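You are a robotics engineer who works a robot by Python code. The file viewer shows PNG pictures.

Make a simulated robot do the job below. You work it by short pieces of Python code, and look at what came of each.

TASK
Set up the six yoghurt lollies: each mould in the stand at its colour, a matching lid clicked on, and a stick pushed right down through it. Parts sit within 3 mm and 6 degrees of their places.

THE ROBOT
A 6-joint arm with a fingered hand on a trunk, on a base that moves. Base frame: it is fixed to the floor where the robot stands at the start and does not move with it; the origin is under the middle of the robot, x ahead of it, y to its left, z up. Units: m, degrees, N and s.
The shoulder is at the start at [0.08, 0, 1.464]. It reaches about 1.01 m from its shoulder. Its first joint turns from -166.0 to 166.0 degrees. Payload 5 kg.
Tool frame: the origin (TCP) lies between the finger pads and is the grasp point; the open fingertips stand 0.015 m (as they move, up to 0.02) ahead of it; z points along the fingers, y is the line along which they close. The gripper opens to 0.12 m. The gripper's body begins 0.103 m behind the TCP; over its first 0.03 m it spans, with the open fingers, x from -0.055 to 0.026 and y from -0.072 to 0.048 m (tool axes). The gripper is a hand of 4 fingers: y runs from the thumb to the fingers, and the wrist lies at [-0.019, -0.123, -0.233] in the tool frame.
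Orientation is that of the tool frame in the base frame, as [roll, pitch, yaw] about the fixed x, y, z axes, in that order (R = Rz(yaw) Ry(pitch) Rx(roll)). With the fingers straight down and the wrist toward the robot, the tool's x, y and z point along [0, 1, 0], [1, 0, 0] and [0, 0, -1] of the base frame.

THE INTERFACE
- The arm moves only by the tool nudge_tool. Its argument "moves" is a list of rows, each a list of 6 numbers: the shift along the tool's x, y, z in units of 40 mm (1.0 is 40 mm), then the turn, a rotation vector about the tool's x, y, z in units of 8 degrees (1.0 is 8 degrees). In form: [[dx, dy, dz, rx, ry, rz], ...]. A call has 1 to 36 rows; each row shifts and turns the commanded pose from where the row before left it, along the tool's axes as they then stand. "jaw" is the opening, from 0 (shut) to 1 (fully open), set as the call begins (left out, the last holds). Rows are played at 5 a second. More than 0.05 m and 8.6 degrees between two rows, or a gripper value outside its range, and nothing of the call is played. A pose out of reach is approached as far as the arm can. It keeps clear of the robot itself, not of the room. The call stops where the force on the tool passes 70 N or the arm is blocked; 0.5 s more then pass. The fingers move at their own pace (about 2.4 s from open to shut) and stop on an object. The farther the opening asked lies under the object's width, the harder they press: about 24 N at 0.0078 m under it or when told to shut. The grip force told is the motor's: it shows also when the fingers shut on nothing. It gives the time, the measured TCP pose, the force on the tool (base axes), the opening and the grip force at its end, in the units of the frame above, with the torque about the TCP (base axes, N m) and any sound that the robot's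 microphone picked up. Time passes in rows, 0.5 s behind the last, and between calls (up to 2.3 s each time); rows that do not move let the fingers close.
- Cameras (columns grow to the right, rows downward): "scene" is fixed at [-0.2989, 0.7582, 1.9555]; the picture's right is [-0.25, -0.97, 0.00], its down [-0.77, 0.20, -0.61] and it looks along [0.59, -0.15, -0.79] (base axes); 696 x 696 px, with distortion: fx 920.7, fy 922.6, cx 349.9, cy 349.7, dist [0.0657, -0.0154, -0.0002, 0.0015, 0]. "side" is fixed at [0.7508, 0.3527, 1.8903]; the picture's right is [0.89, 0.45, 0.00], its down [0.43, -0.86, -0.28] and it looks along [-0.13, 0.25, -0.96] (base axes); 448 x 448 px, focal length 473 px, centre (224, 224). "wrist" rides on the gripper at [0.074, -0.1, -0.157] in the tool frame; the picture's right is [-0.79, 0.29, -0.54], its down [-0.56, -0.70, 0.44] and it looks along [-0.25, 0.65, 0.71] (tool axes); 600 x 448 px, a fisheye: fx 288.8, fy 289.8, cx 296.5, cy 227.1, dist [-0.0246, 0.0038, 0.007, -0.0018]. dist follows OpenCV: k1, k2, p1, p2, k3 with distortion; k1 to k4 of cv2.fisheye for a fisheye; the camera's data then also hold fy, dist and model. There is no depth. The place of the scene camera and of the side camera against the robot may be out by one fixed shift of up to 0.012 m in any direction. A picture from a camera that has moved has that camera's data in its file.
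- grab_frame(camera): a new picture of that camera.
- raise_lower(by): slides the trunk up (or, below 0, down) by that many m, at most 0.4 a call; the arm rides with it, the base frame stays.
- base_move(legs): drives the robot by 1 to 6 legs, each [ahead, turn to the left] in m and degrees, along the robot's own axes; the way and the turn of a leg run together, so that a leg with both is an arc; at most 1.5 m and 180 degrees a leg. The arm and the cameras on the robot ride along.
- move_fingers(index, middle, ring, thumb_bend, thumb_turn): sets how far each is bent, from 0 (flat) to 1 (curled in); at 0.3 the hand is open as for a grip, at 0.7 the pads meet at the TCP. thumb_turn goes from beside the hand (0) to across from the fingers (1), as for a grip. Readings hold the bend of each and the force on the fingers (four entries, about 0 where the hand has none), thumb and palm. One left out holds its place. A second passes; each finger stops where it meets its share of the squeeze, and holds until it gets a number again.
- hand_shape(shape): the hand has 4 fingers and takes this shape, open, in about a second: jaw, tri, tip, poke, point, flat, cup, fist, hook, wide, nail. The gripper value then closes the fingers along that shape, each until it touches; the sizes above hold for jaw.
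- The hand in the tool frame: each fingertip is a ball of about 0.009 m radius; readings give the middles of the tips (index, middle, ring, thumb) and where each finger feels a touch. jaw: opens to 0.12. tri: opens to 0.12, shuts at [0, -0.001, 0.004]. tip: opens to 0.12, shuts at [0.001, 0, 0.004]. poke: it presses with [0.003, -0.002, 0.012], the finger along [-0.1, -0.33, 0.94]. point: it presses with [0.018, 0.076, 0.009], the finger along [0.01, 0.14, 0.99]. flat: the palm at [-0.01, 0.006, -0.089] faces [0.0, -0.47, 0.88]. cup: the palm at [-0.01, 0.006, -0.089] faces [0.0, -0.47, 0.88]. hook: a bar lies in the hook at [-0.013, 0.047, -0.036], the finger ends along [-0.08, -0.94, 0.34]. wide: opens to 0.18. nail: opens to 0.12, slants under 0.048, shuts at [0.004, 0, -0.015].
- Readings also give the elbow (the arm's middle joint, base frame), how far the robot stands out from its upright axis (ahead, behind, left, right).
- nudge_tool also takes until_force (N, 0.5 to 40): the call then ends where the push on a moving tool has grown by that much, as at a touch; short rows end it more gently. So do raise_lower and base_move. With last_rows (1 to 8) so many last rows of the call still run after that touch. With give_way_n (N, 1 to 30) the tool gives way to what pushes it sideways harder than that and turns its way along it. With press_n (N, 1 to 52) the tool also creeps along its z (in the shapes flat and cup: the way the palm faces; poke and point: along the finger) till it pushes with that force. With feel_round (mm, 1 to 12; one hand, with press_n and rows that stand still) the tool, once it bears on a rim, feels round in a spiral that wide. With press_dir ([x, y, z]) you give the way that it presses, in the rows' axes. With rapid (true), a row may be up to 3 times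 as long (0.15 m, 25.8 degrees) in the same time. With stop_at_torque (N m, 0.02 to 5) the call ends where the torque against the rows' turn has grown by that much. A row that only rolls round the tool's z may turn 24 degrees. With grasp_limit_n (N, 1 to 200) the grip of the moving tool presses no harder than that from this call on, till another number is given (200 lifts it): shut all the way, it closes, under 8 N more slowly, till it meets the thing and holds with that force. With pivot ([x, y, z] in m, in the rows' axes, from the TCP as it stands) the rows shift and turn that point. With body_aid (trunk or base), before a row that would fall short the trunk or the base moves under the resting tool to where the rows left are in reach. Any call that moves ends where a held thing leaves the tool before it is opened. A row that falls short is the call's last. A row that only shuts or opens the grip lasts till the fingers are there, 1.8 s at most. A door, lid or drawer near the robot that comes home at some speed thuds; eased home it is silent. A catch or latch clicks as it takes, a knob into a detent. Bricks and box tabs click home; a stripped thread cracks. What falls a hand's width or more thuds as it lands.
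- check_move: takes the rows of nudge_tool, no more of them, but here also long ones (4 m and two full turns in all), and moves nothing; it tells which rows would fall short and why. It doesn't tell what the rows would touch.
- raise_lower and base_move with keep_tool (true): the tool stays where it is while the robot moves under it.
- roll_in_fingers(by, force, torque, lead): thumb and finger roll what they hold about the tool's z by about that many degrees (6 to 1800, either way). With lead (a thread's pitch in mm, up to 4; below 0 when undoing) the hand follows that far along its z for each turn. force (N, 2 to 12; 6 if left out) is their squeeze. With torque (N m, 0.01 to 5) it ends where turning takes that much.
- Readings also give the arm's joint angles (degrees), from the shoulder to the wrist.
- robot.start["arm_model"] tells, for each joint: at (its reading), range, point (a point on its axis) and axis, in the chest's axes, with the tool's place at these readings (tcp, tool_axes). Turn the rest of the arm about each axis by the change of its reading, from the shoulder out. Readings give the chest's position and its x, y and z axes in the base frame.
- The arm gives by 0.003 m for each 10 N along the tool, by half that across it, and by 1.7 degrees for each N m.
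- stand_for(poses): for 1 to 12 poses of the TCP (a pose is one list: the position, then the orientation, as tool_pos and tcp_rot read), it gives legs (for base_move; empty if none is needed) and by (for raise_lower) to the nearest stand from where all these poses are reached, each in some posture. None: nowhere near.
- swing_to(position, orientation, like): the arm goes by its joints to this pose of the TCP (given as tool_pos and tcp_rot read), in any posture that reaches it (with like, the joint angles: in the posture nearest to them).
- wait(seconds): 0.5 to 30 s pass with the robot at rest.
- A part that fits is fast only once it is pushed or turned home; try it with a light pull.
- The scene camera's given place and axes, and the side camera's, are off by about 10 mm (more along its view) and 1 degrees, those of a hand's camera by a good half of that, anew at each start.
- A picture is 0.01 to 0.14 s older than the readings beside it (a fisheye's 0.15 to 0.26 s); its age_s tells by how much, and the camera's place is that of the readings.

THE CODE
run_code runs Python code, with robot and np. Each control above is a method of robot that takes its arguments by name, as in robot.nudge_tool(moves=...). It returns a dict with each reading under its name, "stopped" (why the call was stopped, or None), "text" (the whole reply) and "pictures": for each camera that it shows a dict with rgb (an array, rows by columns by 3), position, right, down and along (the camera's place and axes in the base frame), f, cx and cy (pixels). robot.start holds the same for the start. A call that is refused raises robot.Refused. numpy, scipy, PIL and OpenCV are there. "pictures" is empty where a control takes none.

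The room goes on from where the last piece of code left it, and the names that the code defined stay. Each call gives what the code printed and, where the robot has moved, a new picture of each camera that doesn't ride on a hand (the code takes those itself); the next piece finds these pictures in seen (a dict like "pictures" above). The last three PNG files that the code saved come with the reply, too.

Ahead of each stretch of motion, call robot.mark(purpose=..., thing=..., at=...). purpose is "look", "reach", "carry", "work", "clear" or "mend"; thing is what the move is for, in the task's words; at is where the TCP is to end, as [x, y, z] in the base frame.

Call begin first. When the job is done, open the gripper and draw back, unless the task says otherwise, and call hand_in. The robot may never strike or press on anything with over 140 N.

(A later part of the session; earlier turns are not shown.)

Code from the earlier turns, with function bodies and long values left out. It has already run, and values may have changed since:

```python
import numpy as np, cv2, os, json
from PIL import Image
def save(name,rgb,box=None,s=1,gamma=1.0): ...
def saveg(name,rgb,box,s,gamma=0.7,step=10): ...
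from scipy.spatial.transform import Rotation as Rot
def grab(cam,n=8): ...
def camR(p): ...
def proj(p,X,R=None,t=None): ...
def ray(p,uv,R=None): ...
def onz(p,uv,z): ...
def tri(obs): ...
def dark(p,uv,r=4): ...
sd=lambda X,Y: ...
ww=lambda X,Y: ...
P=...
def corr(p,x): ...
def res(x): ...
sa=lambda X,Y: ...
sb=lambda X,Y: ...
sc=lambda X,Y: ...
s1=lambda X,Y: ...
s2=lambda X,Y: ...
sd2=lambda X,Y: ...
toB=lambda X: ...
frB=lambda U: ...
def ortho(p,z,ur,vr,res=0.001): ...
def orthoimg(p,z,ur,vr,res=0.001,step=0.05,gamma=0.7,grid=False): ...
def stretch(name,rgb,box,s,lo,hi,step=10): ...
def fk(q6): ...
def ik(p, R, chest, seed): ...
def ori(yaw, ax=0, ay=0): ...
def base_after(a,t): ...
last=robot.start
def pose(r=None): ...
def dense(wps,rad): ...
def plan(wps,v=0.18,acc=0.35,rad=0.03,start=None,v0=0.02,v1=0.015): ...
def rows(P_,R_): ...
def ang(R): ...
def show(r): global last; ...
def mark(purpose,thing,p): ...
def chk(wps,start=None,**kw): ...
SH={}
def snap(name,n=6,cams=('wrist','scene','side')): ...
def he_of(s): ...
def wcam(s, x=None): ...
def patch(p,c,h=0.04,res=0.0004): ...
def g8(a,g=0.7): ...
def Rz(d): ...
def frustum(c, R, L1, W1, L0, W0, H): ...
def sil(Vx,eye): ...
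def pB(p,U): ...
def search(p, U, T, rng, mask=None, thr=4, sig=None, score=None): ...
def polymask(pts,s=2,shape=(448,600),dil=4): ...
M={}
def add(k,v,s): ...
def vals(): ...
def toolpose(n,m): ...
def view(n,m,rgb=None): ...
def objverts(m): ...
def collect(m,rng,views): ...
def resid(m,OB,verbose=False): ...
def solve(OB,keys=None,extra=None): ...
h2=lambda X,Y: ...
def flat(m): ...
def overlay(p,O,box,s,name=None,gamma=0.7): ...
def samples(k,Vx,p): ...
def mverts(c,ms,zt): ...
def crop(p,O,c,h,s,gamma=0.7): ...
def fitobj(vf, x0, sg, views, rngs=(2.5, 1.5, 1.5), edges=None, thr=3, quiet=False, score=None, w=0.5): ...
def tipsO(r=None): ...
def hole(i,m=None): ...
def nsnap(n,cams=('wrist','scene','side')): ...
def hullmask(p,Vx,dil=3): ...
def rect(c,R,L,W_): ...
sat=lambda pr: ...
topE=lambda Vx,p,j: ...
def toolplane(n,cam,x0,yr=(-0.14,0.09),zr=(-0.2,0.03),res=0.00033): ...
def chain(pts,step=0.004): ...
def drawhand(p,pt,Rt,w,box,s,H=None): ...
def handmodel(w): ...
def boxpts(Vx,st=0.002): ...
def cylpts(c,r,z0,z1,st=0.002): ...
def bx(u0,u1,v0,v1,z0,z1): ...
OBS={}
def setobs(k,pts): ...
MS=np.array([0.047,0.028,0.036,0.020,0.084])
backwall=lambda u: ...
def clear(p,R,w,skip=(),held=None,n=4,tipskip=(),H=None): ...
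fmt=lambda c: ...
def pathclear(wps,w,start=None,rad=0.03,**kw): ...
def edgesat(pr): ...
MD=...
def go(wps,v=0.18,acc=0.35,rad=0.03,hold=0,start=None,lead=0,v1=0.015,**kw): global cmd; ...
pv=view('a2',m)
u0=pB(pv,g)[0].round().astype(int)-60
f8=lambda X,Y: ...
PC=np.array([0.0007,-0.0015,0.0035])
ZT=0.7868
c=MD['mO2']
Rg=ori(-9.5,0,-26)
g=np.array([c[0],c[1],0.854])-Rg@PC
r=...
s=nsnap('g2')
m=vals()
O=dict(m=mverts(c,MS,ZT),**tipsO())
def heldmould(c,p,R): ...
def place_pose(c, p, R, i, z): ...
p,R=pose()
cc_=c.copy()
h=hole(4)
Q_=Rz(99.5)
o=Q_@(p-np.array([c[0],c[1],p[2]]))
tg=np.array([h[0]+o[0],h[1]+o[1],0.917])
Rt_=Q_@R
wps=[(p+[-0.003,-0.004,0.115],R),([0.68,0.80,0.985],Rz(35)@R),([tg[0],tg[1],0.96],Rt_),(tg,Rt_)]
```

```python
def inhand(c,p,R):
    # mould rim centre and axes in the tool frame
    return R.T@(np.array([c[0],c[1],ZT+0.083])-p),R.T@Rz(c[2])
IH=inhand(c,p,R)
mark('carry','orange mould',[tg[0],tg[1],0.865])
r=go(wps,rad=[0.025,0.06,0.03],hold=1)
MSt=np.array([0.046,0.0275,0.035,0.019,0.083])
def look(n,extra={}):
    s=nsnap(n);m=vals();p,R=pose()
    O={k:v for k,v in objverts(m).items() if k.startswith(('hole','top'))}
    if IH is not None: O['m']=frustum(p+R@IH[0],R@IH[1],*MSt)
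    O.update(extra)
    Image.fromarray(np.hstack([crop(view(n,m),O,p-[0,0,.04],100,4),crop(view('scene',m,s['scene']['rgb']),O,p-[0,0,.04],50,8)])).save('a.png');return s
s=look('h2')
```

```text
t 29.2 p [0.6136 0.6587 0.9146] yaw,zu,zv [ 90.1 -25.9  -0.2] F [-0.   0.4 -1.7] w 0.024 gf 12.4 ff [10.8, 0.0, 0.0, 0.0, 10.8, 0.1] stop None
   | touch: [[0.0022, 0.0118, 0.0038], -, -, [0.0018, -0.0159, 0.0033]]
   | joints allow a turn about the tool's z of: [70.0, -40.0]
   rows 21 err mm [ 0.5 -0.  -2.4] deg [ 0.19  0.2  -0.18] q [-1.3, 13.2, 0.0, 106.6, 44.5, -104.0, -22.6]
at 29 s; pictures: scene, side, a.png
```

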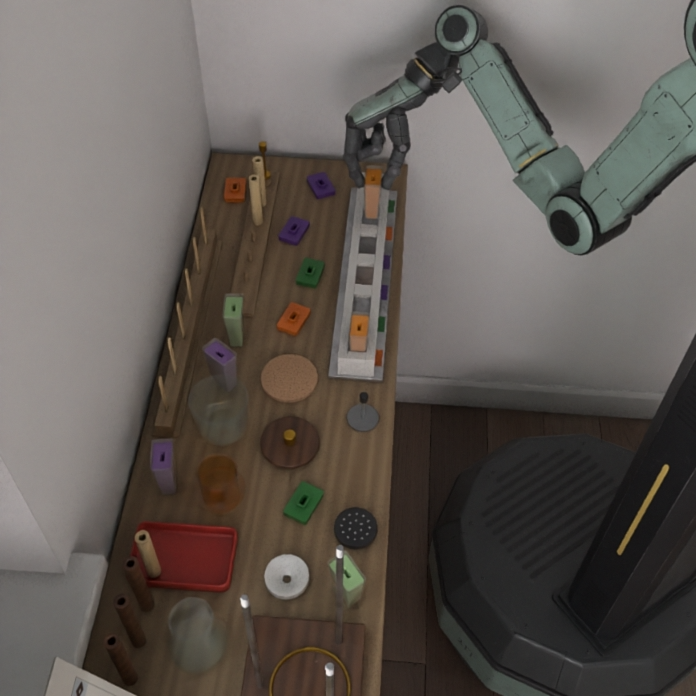

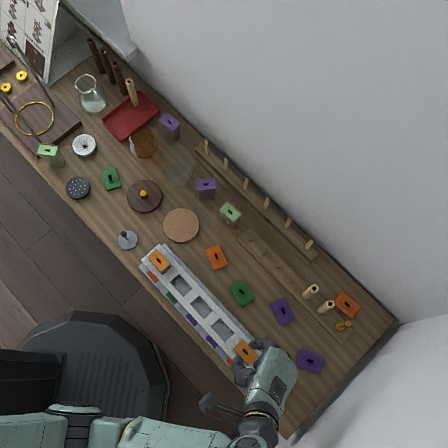

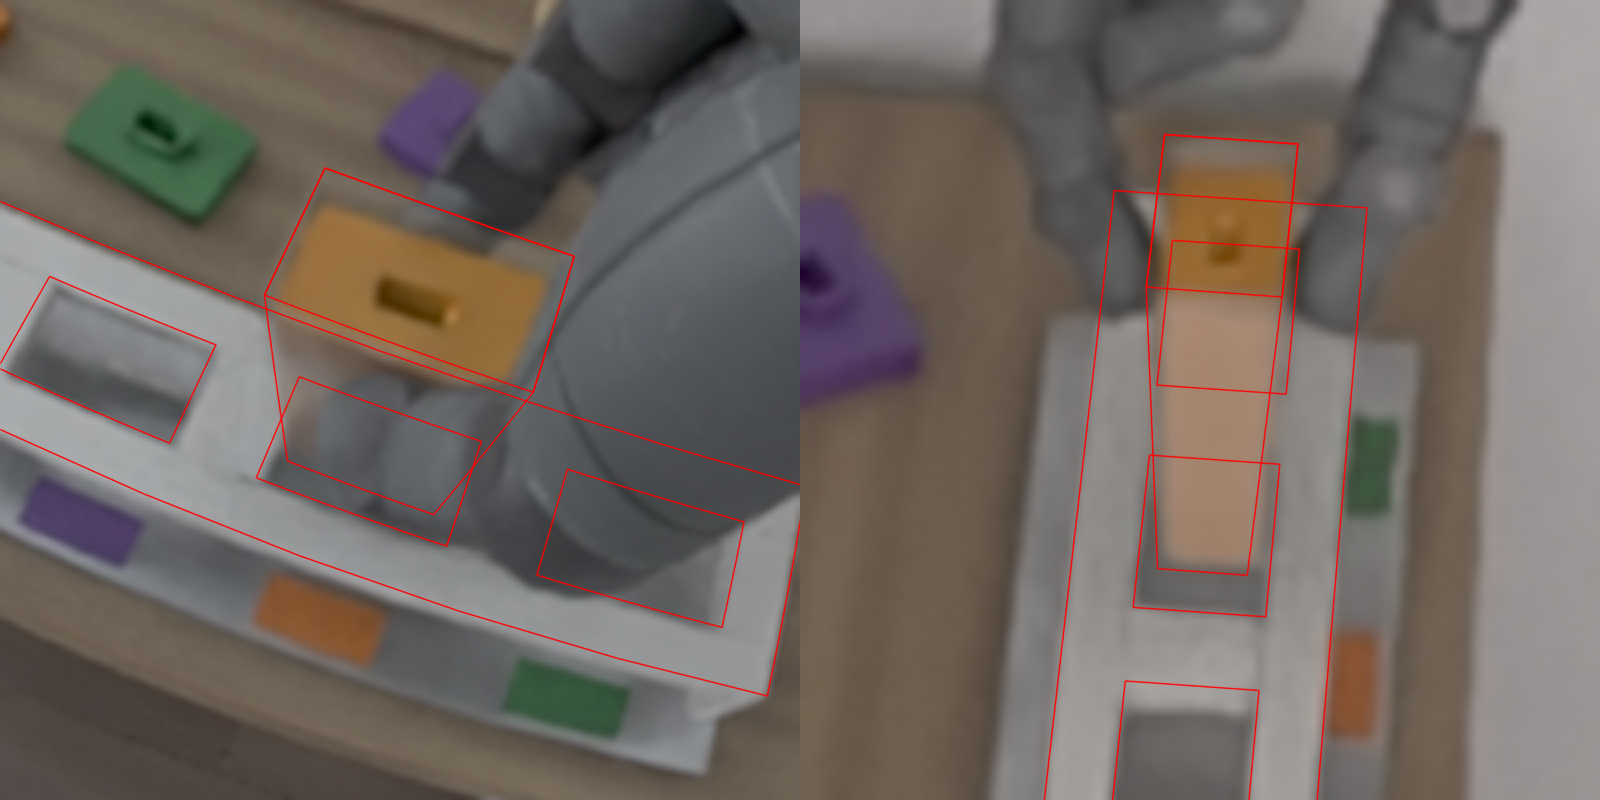

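```python
p,R=pose();t2=np.array([p[0]-0.001,p[1]+0.0004,0.860])
r=go([([t2[0],t2[1],0.905],R),(t2,R)],v=0.025,rad=0.005,until_force=3)
s=look('d2')
```

```text
t 32.1 p [0.6134 0.6602 0.865 ] yaw,zu,zv [ 90.  -25.7  -0.1] F [-0.1  0.7 -0.4] w 0.0255 gf 12.1 ff [11.4, 0.1, 0.0, 0.1, 10.7, 0.1] stop stopped in row 11: the force on the tool changed by as much as was asked; the commanded pose now lies on the row's line, as far along as the tool got
   | touch: [[0.0022, 0.0119, 0.004], -, -, [0.0017, -0.0156, 0.0016]]
   | joints allow a turn about the tool's z of: [80.0, -50.0]
   | stopped in row 11: the force on the tool changed by as much as was asked; the commanded pose now lies on the row's line, as far along as the tool got
   rows 11 err mm [0.9 1.1 5. ] deg [-0.1 -0.2  0. ] q [-1.5, 10.8, 0.0, 101.0, 43.3, -98.1, -28.2]
at 32 s; pictures: scene, side, a.png
```

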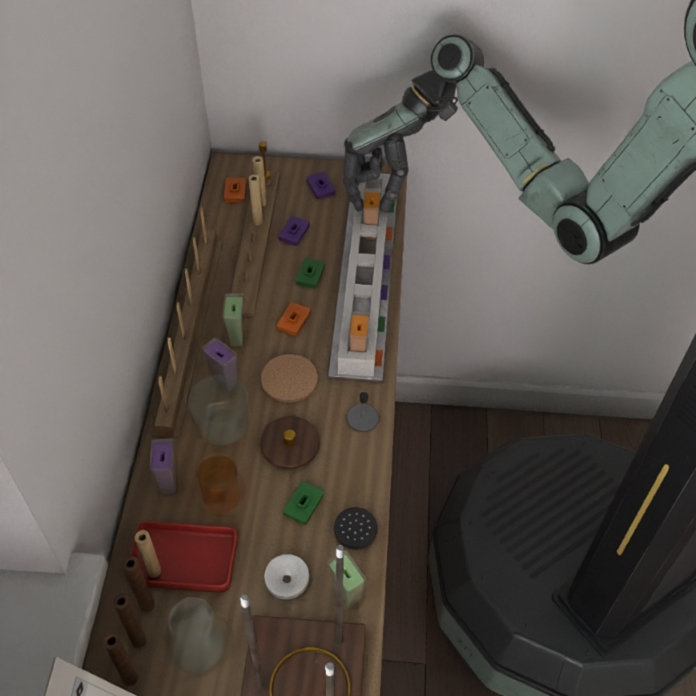

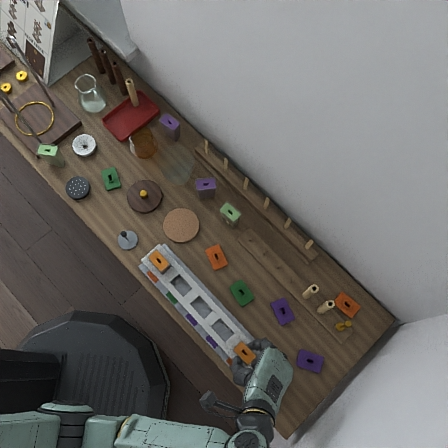

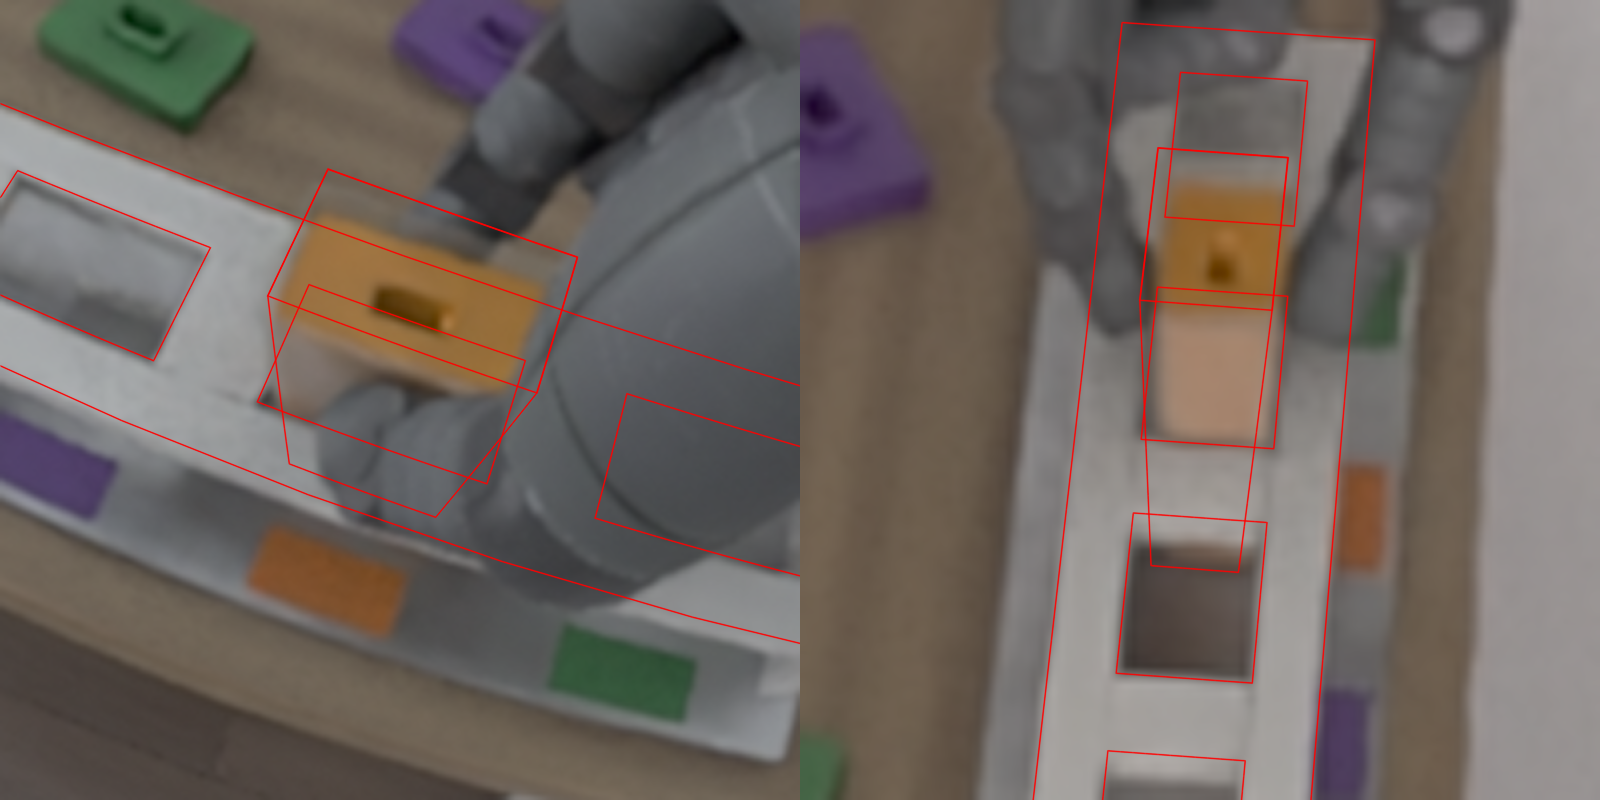

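```python
m=vals();sc_=view('scene',m)
def upright(bot,top):
    b=toB(onz(sc_,bot,ZT)[0]);o=toB(sc_['position']);d=toB(ray(sc_,top)[0]);t=(b[:2]-o[:2])@d[:2]/(d[:2]@d[:2]);return b,o+t*d
print(upright((222,426),(218,402)),upright((222,494),(217,471)))
circ=lambda c,r,z:np.c_[c[0]+r*np.cos(np.linspace(0,6.28,30)),c[1]+r*np.sin(np.linspace(0,6.28,30)),np.full(30,z)]
O={'g':circ((0.187,0.84),0.041,0.862),'gb':circ((0.187,0.84),0.033,ZT),'a':circ((0.078,0.828),0.026,0.855),'ab':circ((0.078,0.828),0.03,ZT)}
Image.fromarray(np.hstack([crop(view(n,m),O,np.array([0.13,0.84,0.82]),h_,s_) for n,h_,s_ in(('scene',80,3),('side',40,6),('base',80,3))])).save('a.png')
OBS.pop('mO2');setobs('mO2',boxpts(mverts([*hole(4)[:2],0],MS,ZT+0.008)))
setobs('glass',cylpts((0.187,0.84),0.044,ZT,0.866));setobs('amber',cylpts((0.078,0.828),0.032,ZT,0.858))
for k in('mG2','mP2','mP1','mG1'):
    c=MD[k]
    for ax,ay in((0,0),(5,0),(0,-15),(0,15),(5,15),(0,25)):
        Rg=ori(c[2]+90,ax,ay);g=np.array([c[0],c[1],0.854])-Rg@PC
        print(k,ax,ay,fmt([x_ for x_ in clear(g,Rg,0.038,tipskip=[k],n=12) if x_[2]!=k][:4]))
```

```text
(array([0.19665985, 0.84707418, 0.7868    ]), array([0.1966921 , 0.8469735 , 0.84992209])) (array([0.08466628, 0.82774833, 0.7868    ]), array([0.08438142, 0.82856486, 0.85121327]))
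mG2 0 0 index/stick3 21 ring/stick4 28 itip/stick3 29 mid/stick3 36
mG2 5 0 index/stick3 24 itip/stick3 31 ring/stick4 32 mid/stick3 39
mG2 0 -15 index/stick3 24 ring/stick4 25 mid/stick4 29 itip/stick3 30
mG2 0 15 index/stick3 21 itip/stick3 29 mid/stick3 31 ring/stick4 35
mG2 5 15 index/stick3 25 itip/stick3 30 mid/stick3 35 ring/stick4 39
mG2 0 25 index/stick3 22 itip/stick3 28 mid/stick3 29 index/mP2 34
mP2 0 0 ring/stick2 8 index/glass 14 itip/glass 15 thumb/mG2 27
mP2 5 0 ring/stick2 12 index/glass 16 itip/glass 16 thumb/mG2 25
mP2 0 -15 ring/stick2 -2 mid/stick2 16 index/glass 18 itip/glass 18
mP2 0 15 index/glass 9 itip/glass 11 ring/stick2 22 thumb/mG2 30
mP2 5 15 index/glass 10 itip/glass 11 ring/stick2 26 thumb/mG2 28
mP2 0 25 index/glass 5 itip/glass 8 mid/glass 27 ring/stick2 31
mP1 0 0 ttip/amber 8 index/backwall 9 palm/backwall 10 thumb/amber 11
mP1 5 0 ttip/amber 6 thumb/amber 7 index/backwall 13 ring/backwall 17
mP1 0 -15 palm/backwall 6 index/backwall 8 mid/backwall 8 ring/backwall 8
mP1 0 15 ttip/amber 7 thumb/amber 8 index/backwall 11 palm/backwall 14
mP1 5 15 ttip/amber 4 thumb/amber 5 index/backwall 15 itip/backwall 19
mP1 0 25 ttip/amber 5 thumb/amber 6 index/backwall 12 palm/backwall 17
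mG1 0 0 palm/rod1 19 index/rod1 21 itip/rod1 33 itip/rodbase 42
mG1 5 0 palm/rod1 22 index/rod1 23 itip/rod1 33 itip/rodbase 45
mG1 0 -15 index/rod1 37 itip/rod1 37 itip/rodbase 42 palm/rod1 43
mG1 0 15 palm/rod1 -2 index/rod1 2 mid/rod1 21 itip/rod1 29
mG1 5 15 palm/rod1 3 index/rod1 5 mid/rod1 22 itip/rod1 28
mG1 0 25 palm/rod1 -10 index/rod1 -7 mid/rod1 6 itip/rod1 26
at 32 s; pictures: a.png
```

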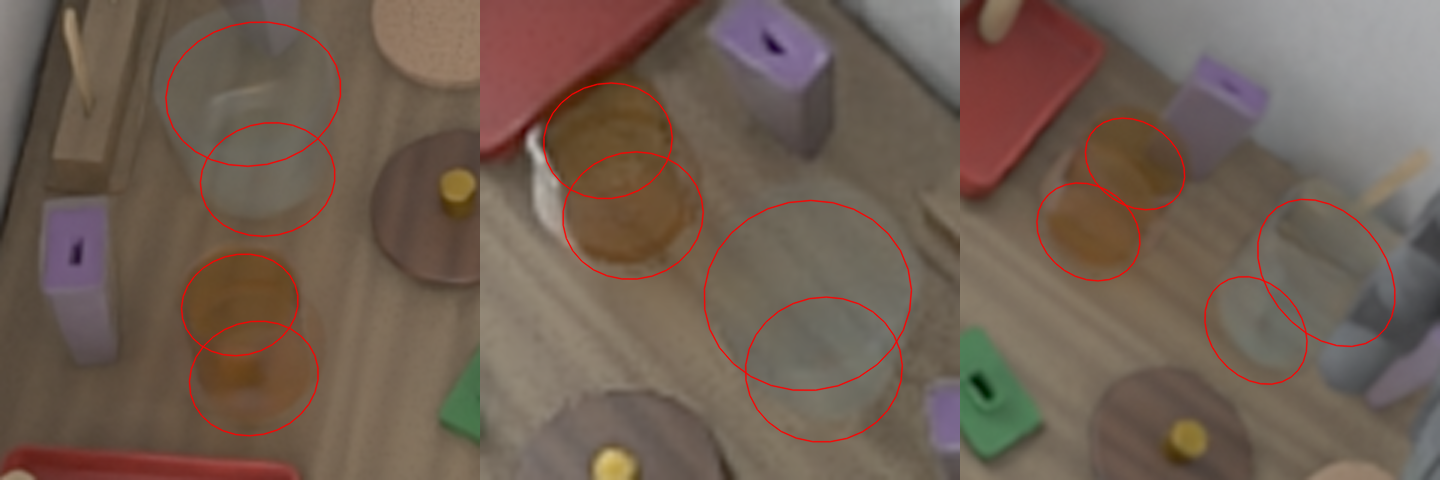

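```python
setobs('glass',cylpts((0.188,0.846),0.043,ZT,0.866));setobs('amber',np.vstack([cylpts((0.08,0.828),0.028,ZT,0.860),cylpts((0.08,0.828),0.034,ZT,0.84)]))
def pickmould(k,ax,ay,prev,thing,w=0.35,zup=0.93,dyaw=0,z=0.854,via=[]):
    global IH
    c=MD[k];Rg=ori(c[2]+90+dyaw,ax,ay);g=np.array([c[0],c[1],z])-Rg@PC;p,R=pose()
    wps=[([p[0],p[1],zup],R)]+via+[([g[0],g[1],zup],Rg),(g,Rg)]
    pathclear(wps,w*0.12,tipskip=[k,prev],rad=0.035)
    mark('reach',thing,g)
    r=go(wps,jaw=w,lead=1,rad=0.035,acc=0.3);p,R=pose()
    if r['stopped'] is None and max(r['finger forces'])<1 and np.linalg.norm((p-g)[:2])<0.0028:
        r=show(robot.nudge_tool(moves=[[0]*6],jaw=0));print(r['fingertips'])
    p,R=pose();IH=inhand(c,p,R);look('g'+k)
pickmould('mG2',0,0,'mO2','green mould')
```

```text
path clearance: mid/mO2 7 itip/stand 14 index/mG2 15 index/stick3 20 wrist/endwall 27 ring/stick4 28
t 36.8 p [0.3643 0.8551 0.8559] yaw,zu,zv [96.2  0.3  0. ] F [-0.6  0.2  0. ] w 0.0429 gf 0.1 ff [0.0, 0.0, 0.0, 0.0, 0.0, 0.0] stop None
   | joints allow a turn about the tool's z of: [140.0, -110.0]
   rows 16 err mm [-0.   0.5 -1.6] deg [ 0.  -0.3  0.3] q [-50.3, 17.8, 0.0, 95.0, 3.5, -75.8, -5.8]
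t 38.5 p [0.3646 0.8549 0.8557] yaw,zu,zv [96.2  0.2  0. ] F [ 0.5  0.5 -0.3] w 0.0228 gf 11.6 ff [10.4, 0.0, 0.1, 0.0, 10.4, 0.0] stop None
   | mean force: [0.02, 0.06, 0.08]
   | touch: [[0.002, 0.0115, 0.0037], -, -, [0.0007, -0.0153, 0.0026]]
   | joints allow a turn about the tool's z of: [140.0, -110.0]
[[0.0013, 0.0181, 0.0047], [-0.0109, -0.0046, -0.0624], [-0.0327, -0.008, -0.0722], [0.0002, -0.0235, 0.003]]
at 38 s; pictures: scene, side, a.png
```

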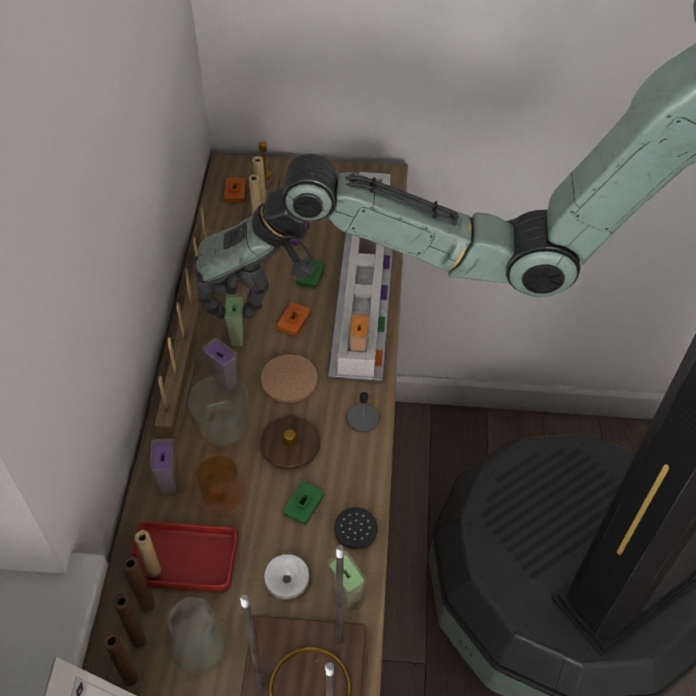

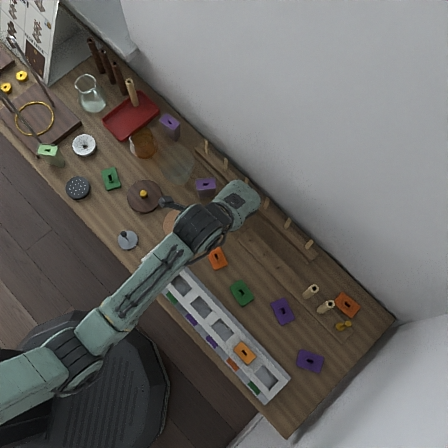

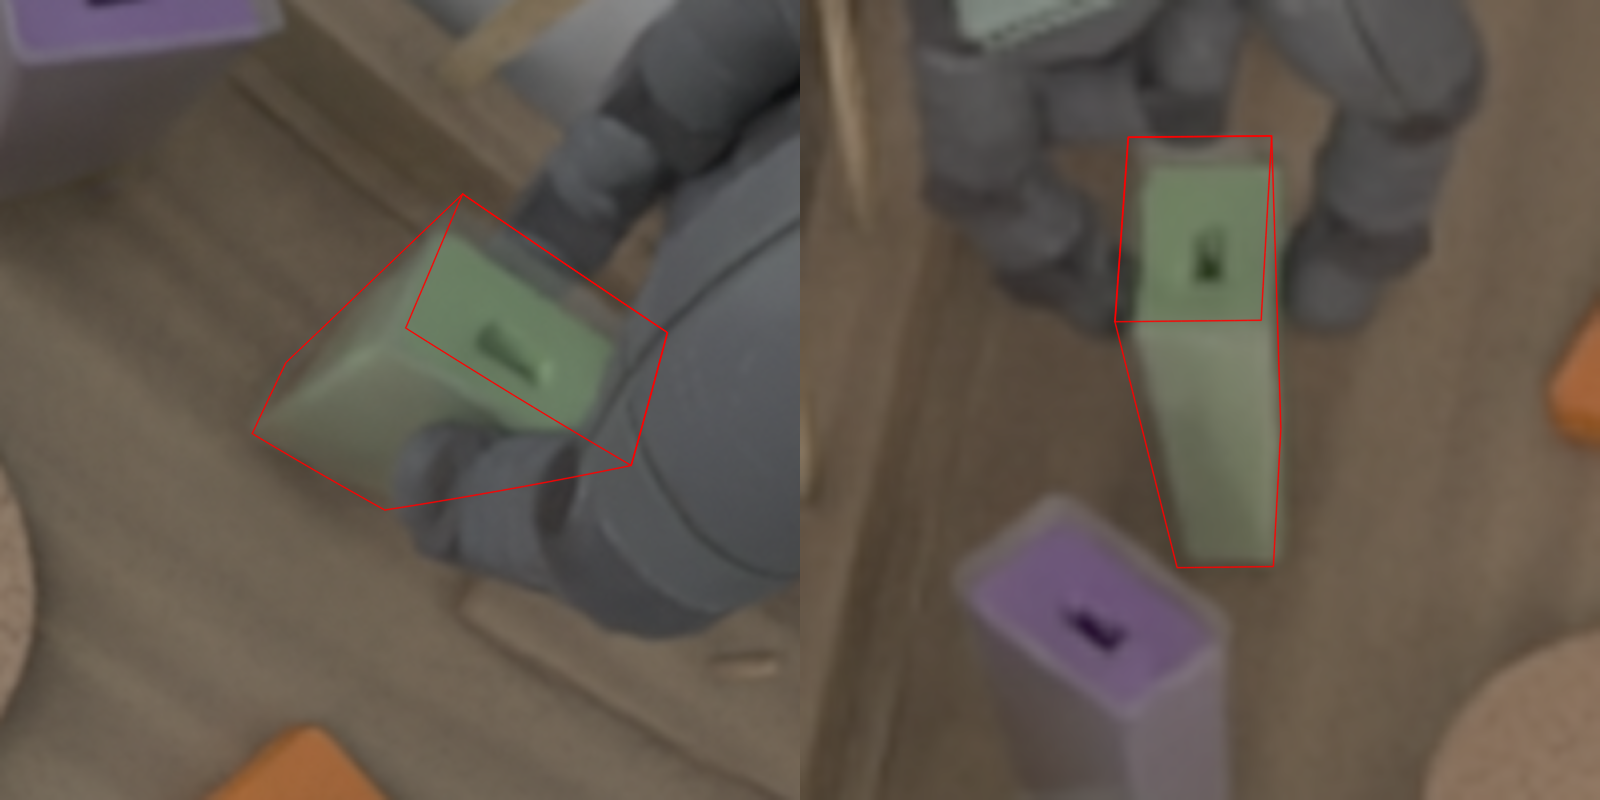

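```python
m=vals()
for k in('mP2','mP1','mG1'): print(k,MD[k],m['p_'+k].round(4));MD[k][:2]=m['p_'+k][:2]+[0.0003,0]
import re
def touches(r=None):
    r=last if r is None else r;t=r.get('touch');return t
print(touches())
def carrymould(k,i,thing,zup=0.965,via=[],rad=0.035,first=[0,0,0]):
    global IH
    p,R=pose();c=MD[k].copy();t=touches()
    ym=(t[0][1]+t[3][1])/2;d=R.T@(np.array([c[0],c[1],p[2]-0.003])-p);c[:2]+=(R[:,1]*(ym-d[1]))[:2]
    c[2]=ang(R)[0]-90+1.0
    IH=inhand(c,p,R);tg,Rt_=place_pose(c,p,R,i,p[2]+0.060)
    wps=[(np.array([p[0],p[1],zup])+first,R)]+via+[([tg[0],tg[1],zup],Rt_),(tg,Rt_)]
    pathclear(wps,0.025,skip=[k],held=heldmould(c,p,R),rad=rad)
    mark('carry',thing,tg-[0,0,0.052])
    go(wps,rad=rad,hold=1);look('h'+k)
carrymould('mG2',5,'green mould')
```

```text
mP2 [ 0.275   0.8583 52.5   ] [0.2734 0.8572 0.8612]
mP1 [ 0.0947  0.9052 10.    ] [0.0942 0.9042 0.8624]
mG1 [-0.0485  0.6418 38.    ] [-0.0495  0.6416  0.8611]
[[0.002, 0.0115, 0.0037], None, None, [0.0007, -0.0153, 0.0026]]
path clearance: held/stand 9 held/mO2 17 index/stick3 24 held/board 25 ring/stick4 27 held/mP2 41
t 42.4 p [0.6803 0.6588 0.9152] yaw,zu,zv [89.4  0.2 -0.1] F [-0.8 -0.2 -1. ] w 0.0224 gf 12.0 ff [10.3, 0.0, 0.0, 0.0, 10.2, 0.0] stop None
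   | touch: [[0.0009, 0.0122, 0.0044], -, -, [-0.0001, -0.0152, 0.0035]]
   | joints allow a turn about the tool's z of: [100.0, -40.0]
   rows 18 err mm [ 0.7 -0.8 -0.5] deg [ 0.1  -0.   -0.26] q [-4.5, 11.9, 0.0, 114.4, 25.1, -97.4, -35.3]
at 42 s; pictures: scene, side, a.png
```

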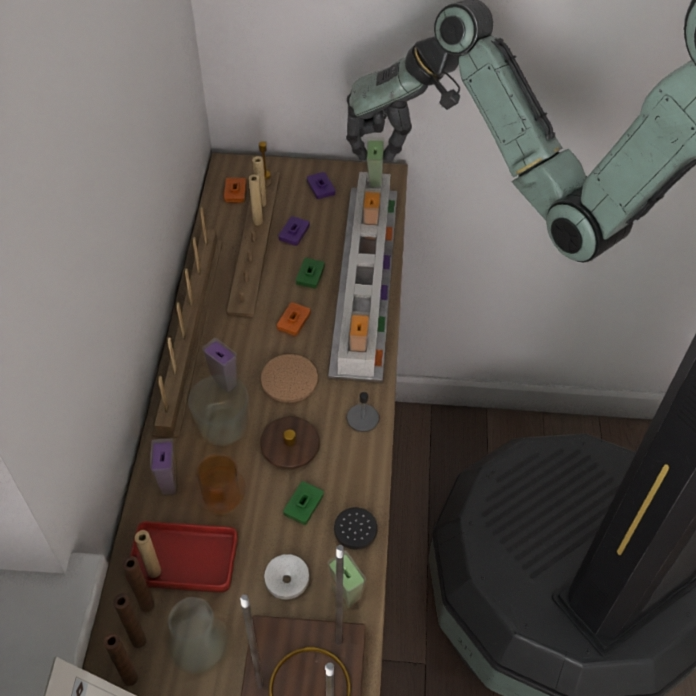

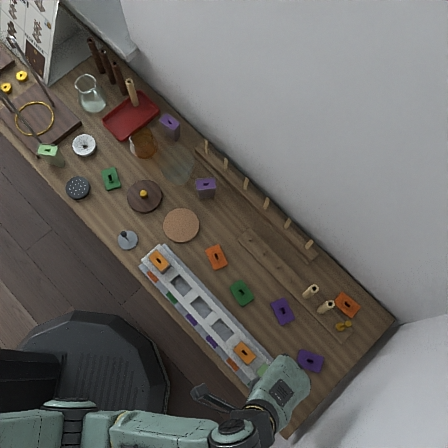

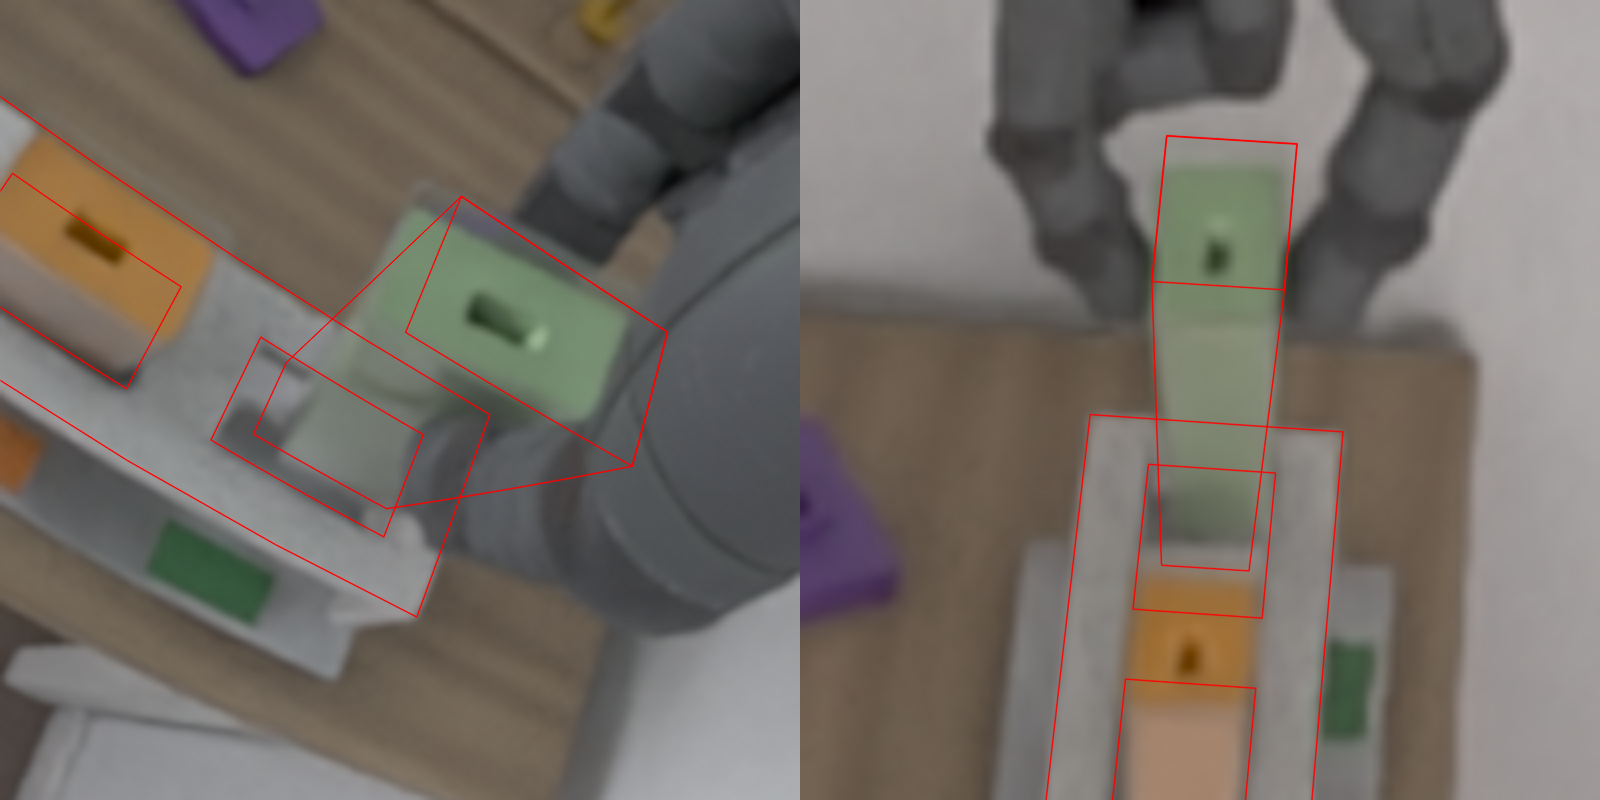

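```python
n='hmG2';m=vals();p,R=pose();pw=view(n,m);ps=view('scene',m,SH[n]['scene']['rgb'])
uw=pB(pw,p-[0,0,.04])[0].round().astype(int)-100;us=pB(ps,p-[0,0,.04])[0].round().astype(int)-50
fw=lambda X,Y:(uw[0]+X/4-.5,uw[1]+Y/4-.5);fs=lambda X,Y:(us[0]+(X-800)/8-.5,us[1]+Y/8-.5)
slot=toB(tri([(pw,fw(506,320)),(ps,fs(1217,248))]));print('slot',slot.round(4),'tcp',p.round(4),'hole',hole(5).round(4))
for z in(0.845,0.847): print('foot corner',toB(onz(pw,fw(276,446),z)[0]).round(4))
ims=[]
for a in(0,-4,-8):
    Rm=Rot.from_euler('y',a,degrees=True).as_matrix()@Rz(0.4)
    O={'m':frustum(slot+Rm@[0,0,0.007],Rm,*MSt)};print(a,O['m'][4:].mean(0).round(4))
    ims.append(np.vstack([crop(pw,O,p-[0,0,.03],65,4),crop(ps,O,p-[0,0,.03],32,8)[:,:520] if False else cv2.resize(crop(ps,O,p-[0,0,.03],36,8),(520,520))]))
Image.fromarray(np.hstack(ims)).save('a.png')
```

```text
slot [0.6738 0.6579 0.9243] tcp [0.6803 0.6588 0.9152] hole [0.6786 0.6576 0.8388]
foot corner [0.668  0.6479 0.845 ]
foot corner [0.6675 0.6471 0.847 ]
0 [0.6738 0.6579 0.8483]
-4 [0.6791 0.6579 0.8485]
-8 [0.6843 0.6579 0.849 ]
at 42 s; pictures: a.png
```

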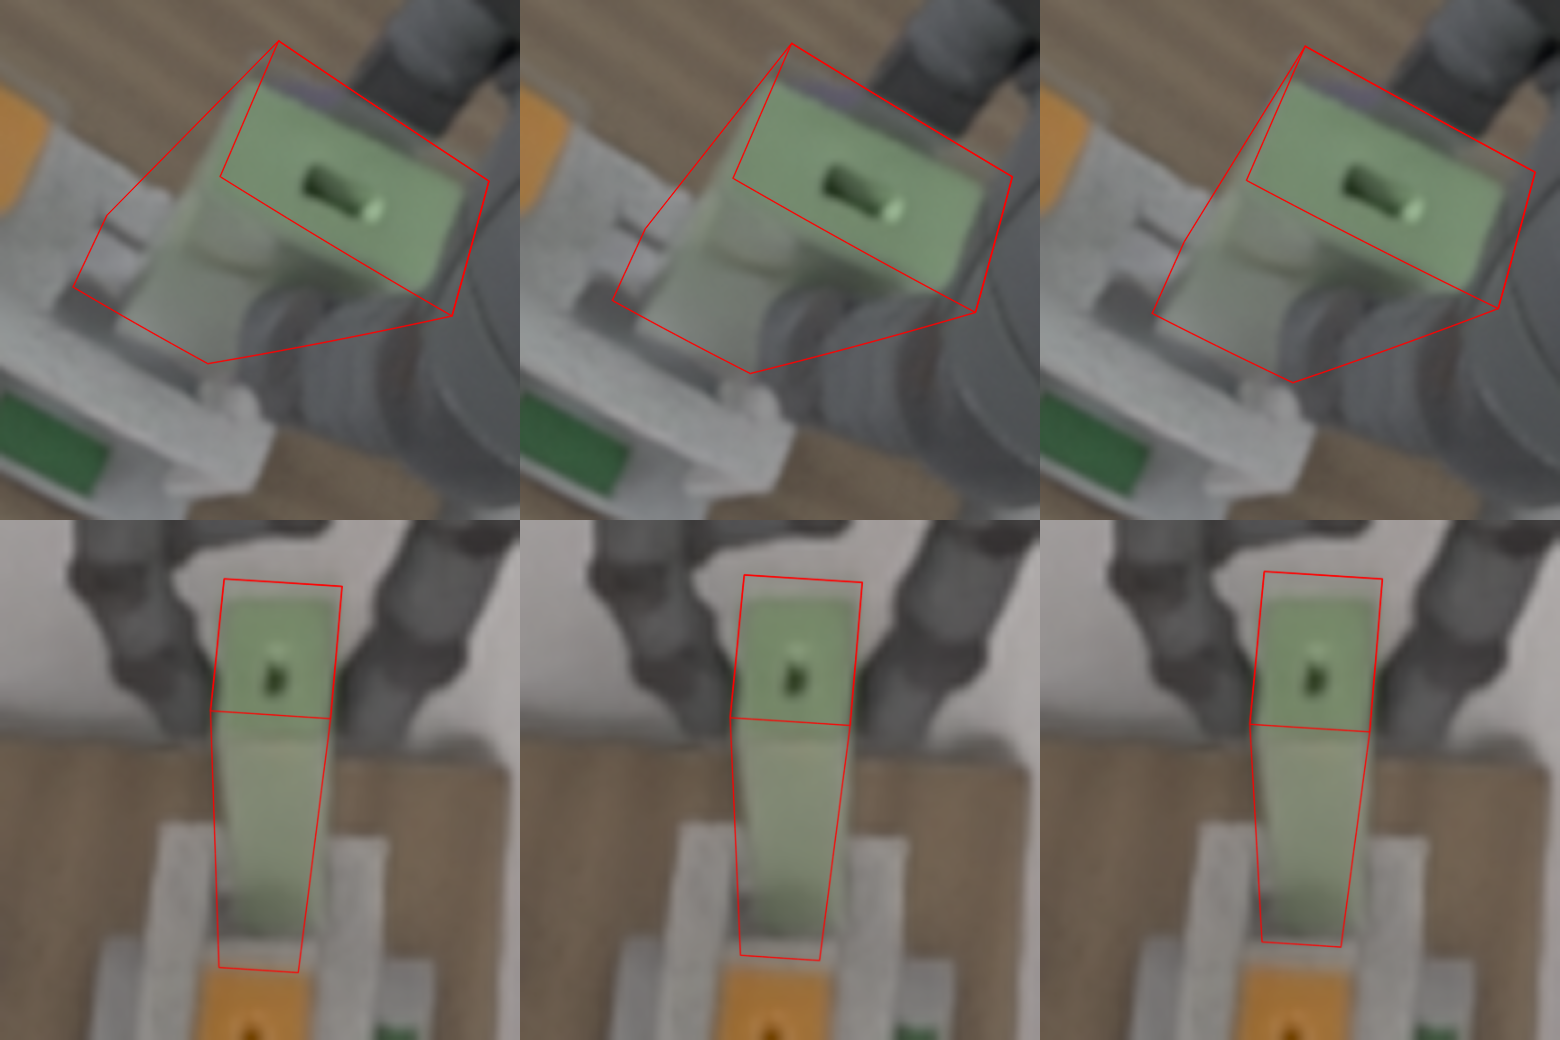

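```python
p,R=pose();Rm=Rot.from_euler('yx',[-8.5,-1.6],degrees=True).as_matrix()@Rz(0.4)
IH=(R.T@(slot+Rm@[0,0,0.007]-p),R.T@Rm)
Rn=Rot.from_euler('y',8.0,degrees=True).as_matrix()@R
mid=IH[0]+IH[1]@[0,0,-0.05];h=hole(5);pn=np.array([h[0],h[1],0.8785])-Rn@mid;print(pn-p)
r=go([(pn,Rn)],v=0.06,hold=1);s=look('hmG2b')
```

```text
[ 0.00315595  0.0009077  -0.0036123 ]
t 43.5 p [0.6837 0.6612 0.9126] yaw,zu,zv [89.4 -7.8 -0. ] F [-0.6 -0.5 -0.4] w 0.0223 gf 12.0 ff [10.2, 0.1, 0.1, 0.0, 10.2, 0.0] stop None
   | touch: [[0.0002, 0.012, 0.004], -, -, [-0.0001, -0.0147, 0.0031]]
   | joints allow a turn about the tool's z of: [100.0, -40.0]
   rows 5 err mm [0.2 1.5 1. ] deg [-0.08  0.   -0.01] q [-1.3, 14.7, 0.0, 108.9, 31.9, -99.9, -33.3]
at 44 s; pictures: scene, side, a.png
```

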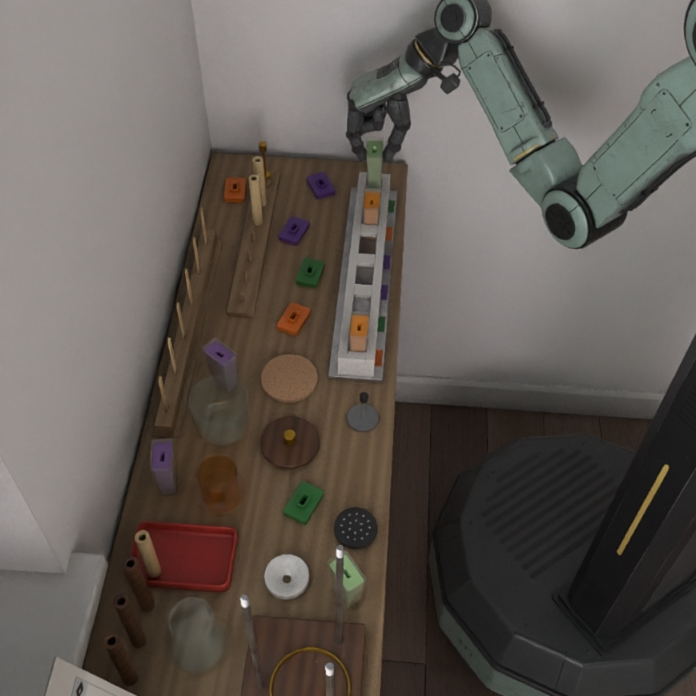

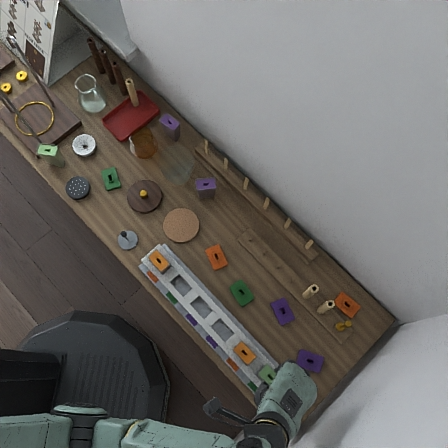

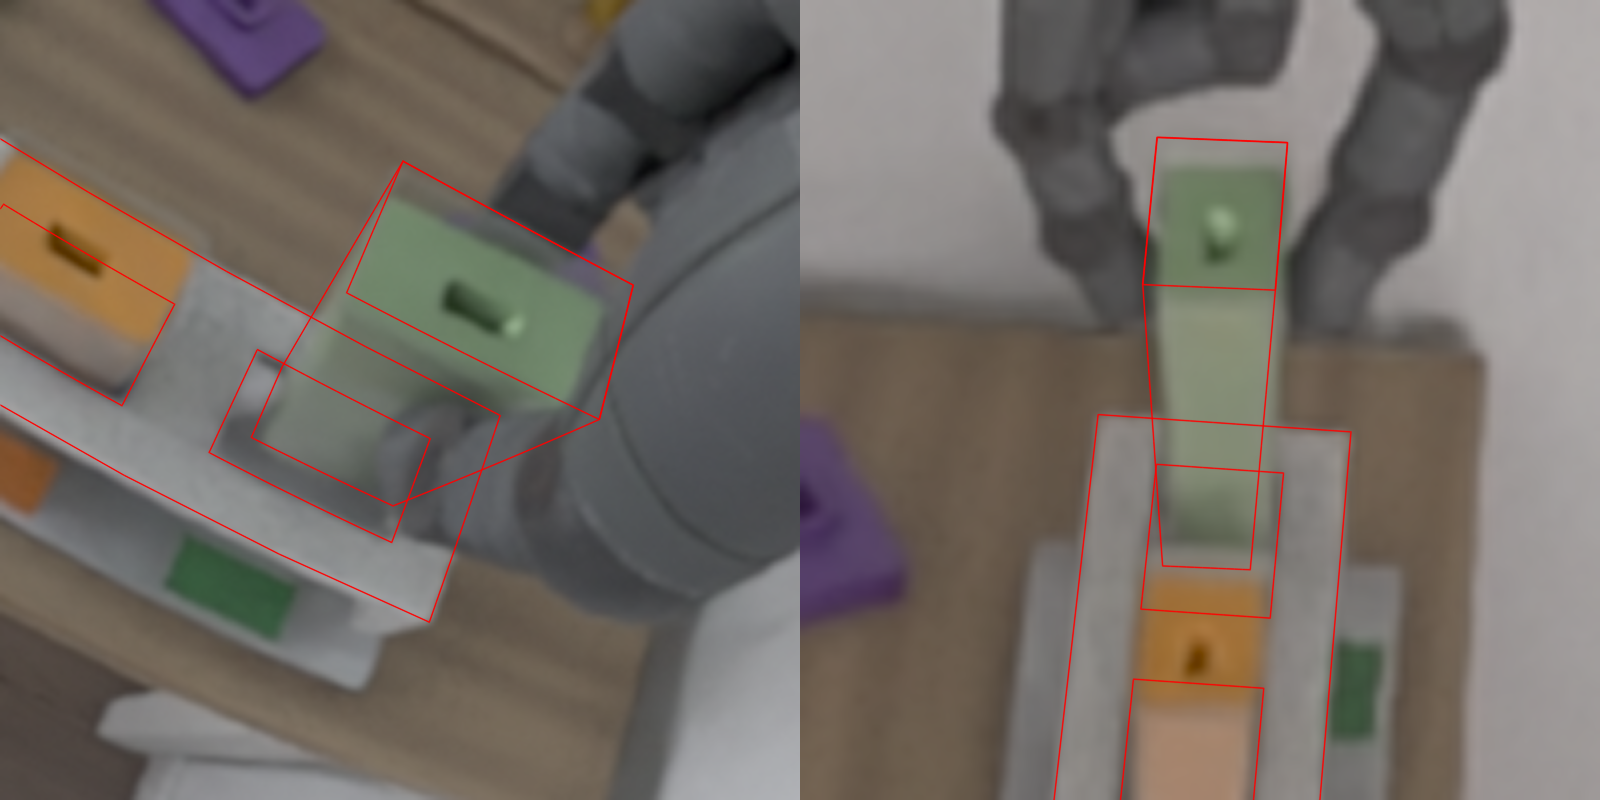

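```python
def lower(du,dv,n,dyaw=0,dz=0.056):
    p,R=pose();t2=np.array([p[0]+du,p[1]+dv,p[2]-dz]);R=Rz(dyaw)@R
    r=go([([t2[0],t2[1],p[2]-0.008],R),(t2,R)],v=0.025,rad=0.004,until_force=3)
    return look(n)
s=lower(-0.001,0,'dmG2')
```

```text
t 46.6 p [0.6825 0.6616 0.8607] yaw,zu,zv [89.4 -7.7 -0. ] F [ 0.5 -0.1 -0.7] w 0.0224 gf 11.5 ff [10.6, 0.0, 0.0, 0.0, 10.4, 0.1] stop stopped in row 12: the force on the tool changed by as much as was asked; the commanded pose now lies on the row's line, as far along as the tool got
   | touch: [[0.0006, 0.0119, 0.0044], -, -, [-0.0003, -0.0162, 0.0022]]
   | joints allow a turn about the tool's z of: [110.0, -50.0]
   | stopped in row 12: the force on the tool changed by as much as was asked; the commanded pose now lies on the row's line, as far along as the tool got
   rows 12 err mm [-0.1  0.4  4.1] deg [ 0.  -0.1  0. ] q [-1.5, 11.7, 0.0, 103.6, 31.3, -92.8, -37.5]
at 47 s; pictures: scene, side, a.png
```

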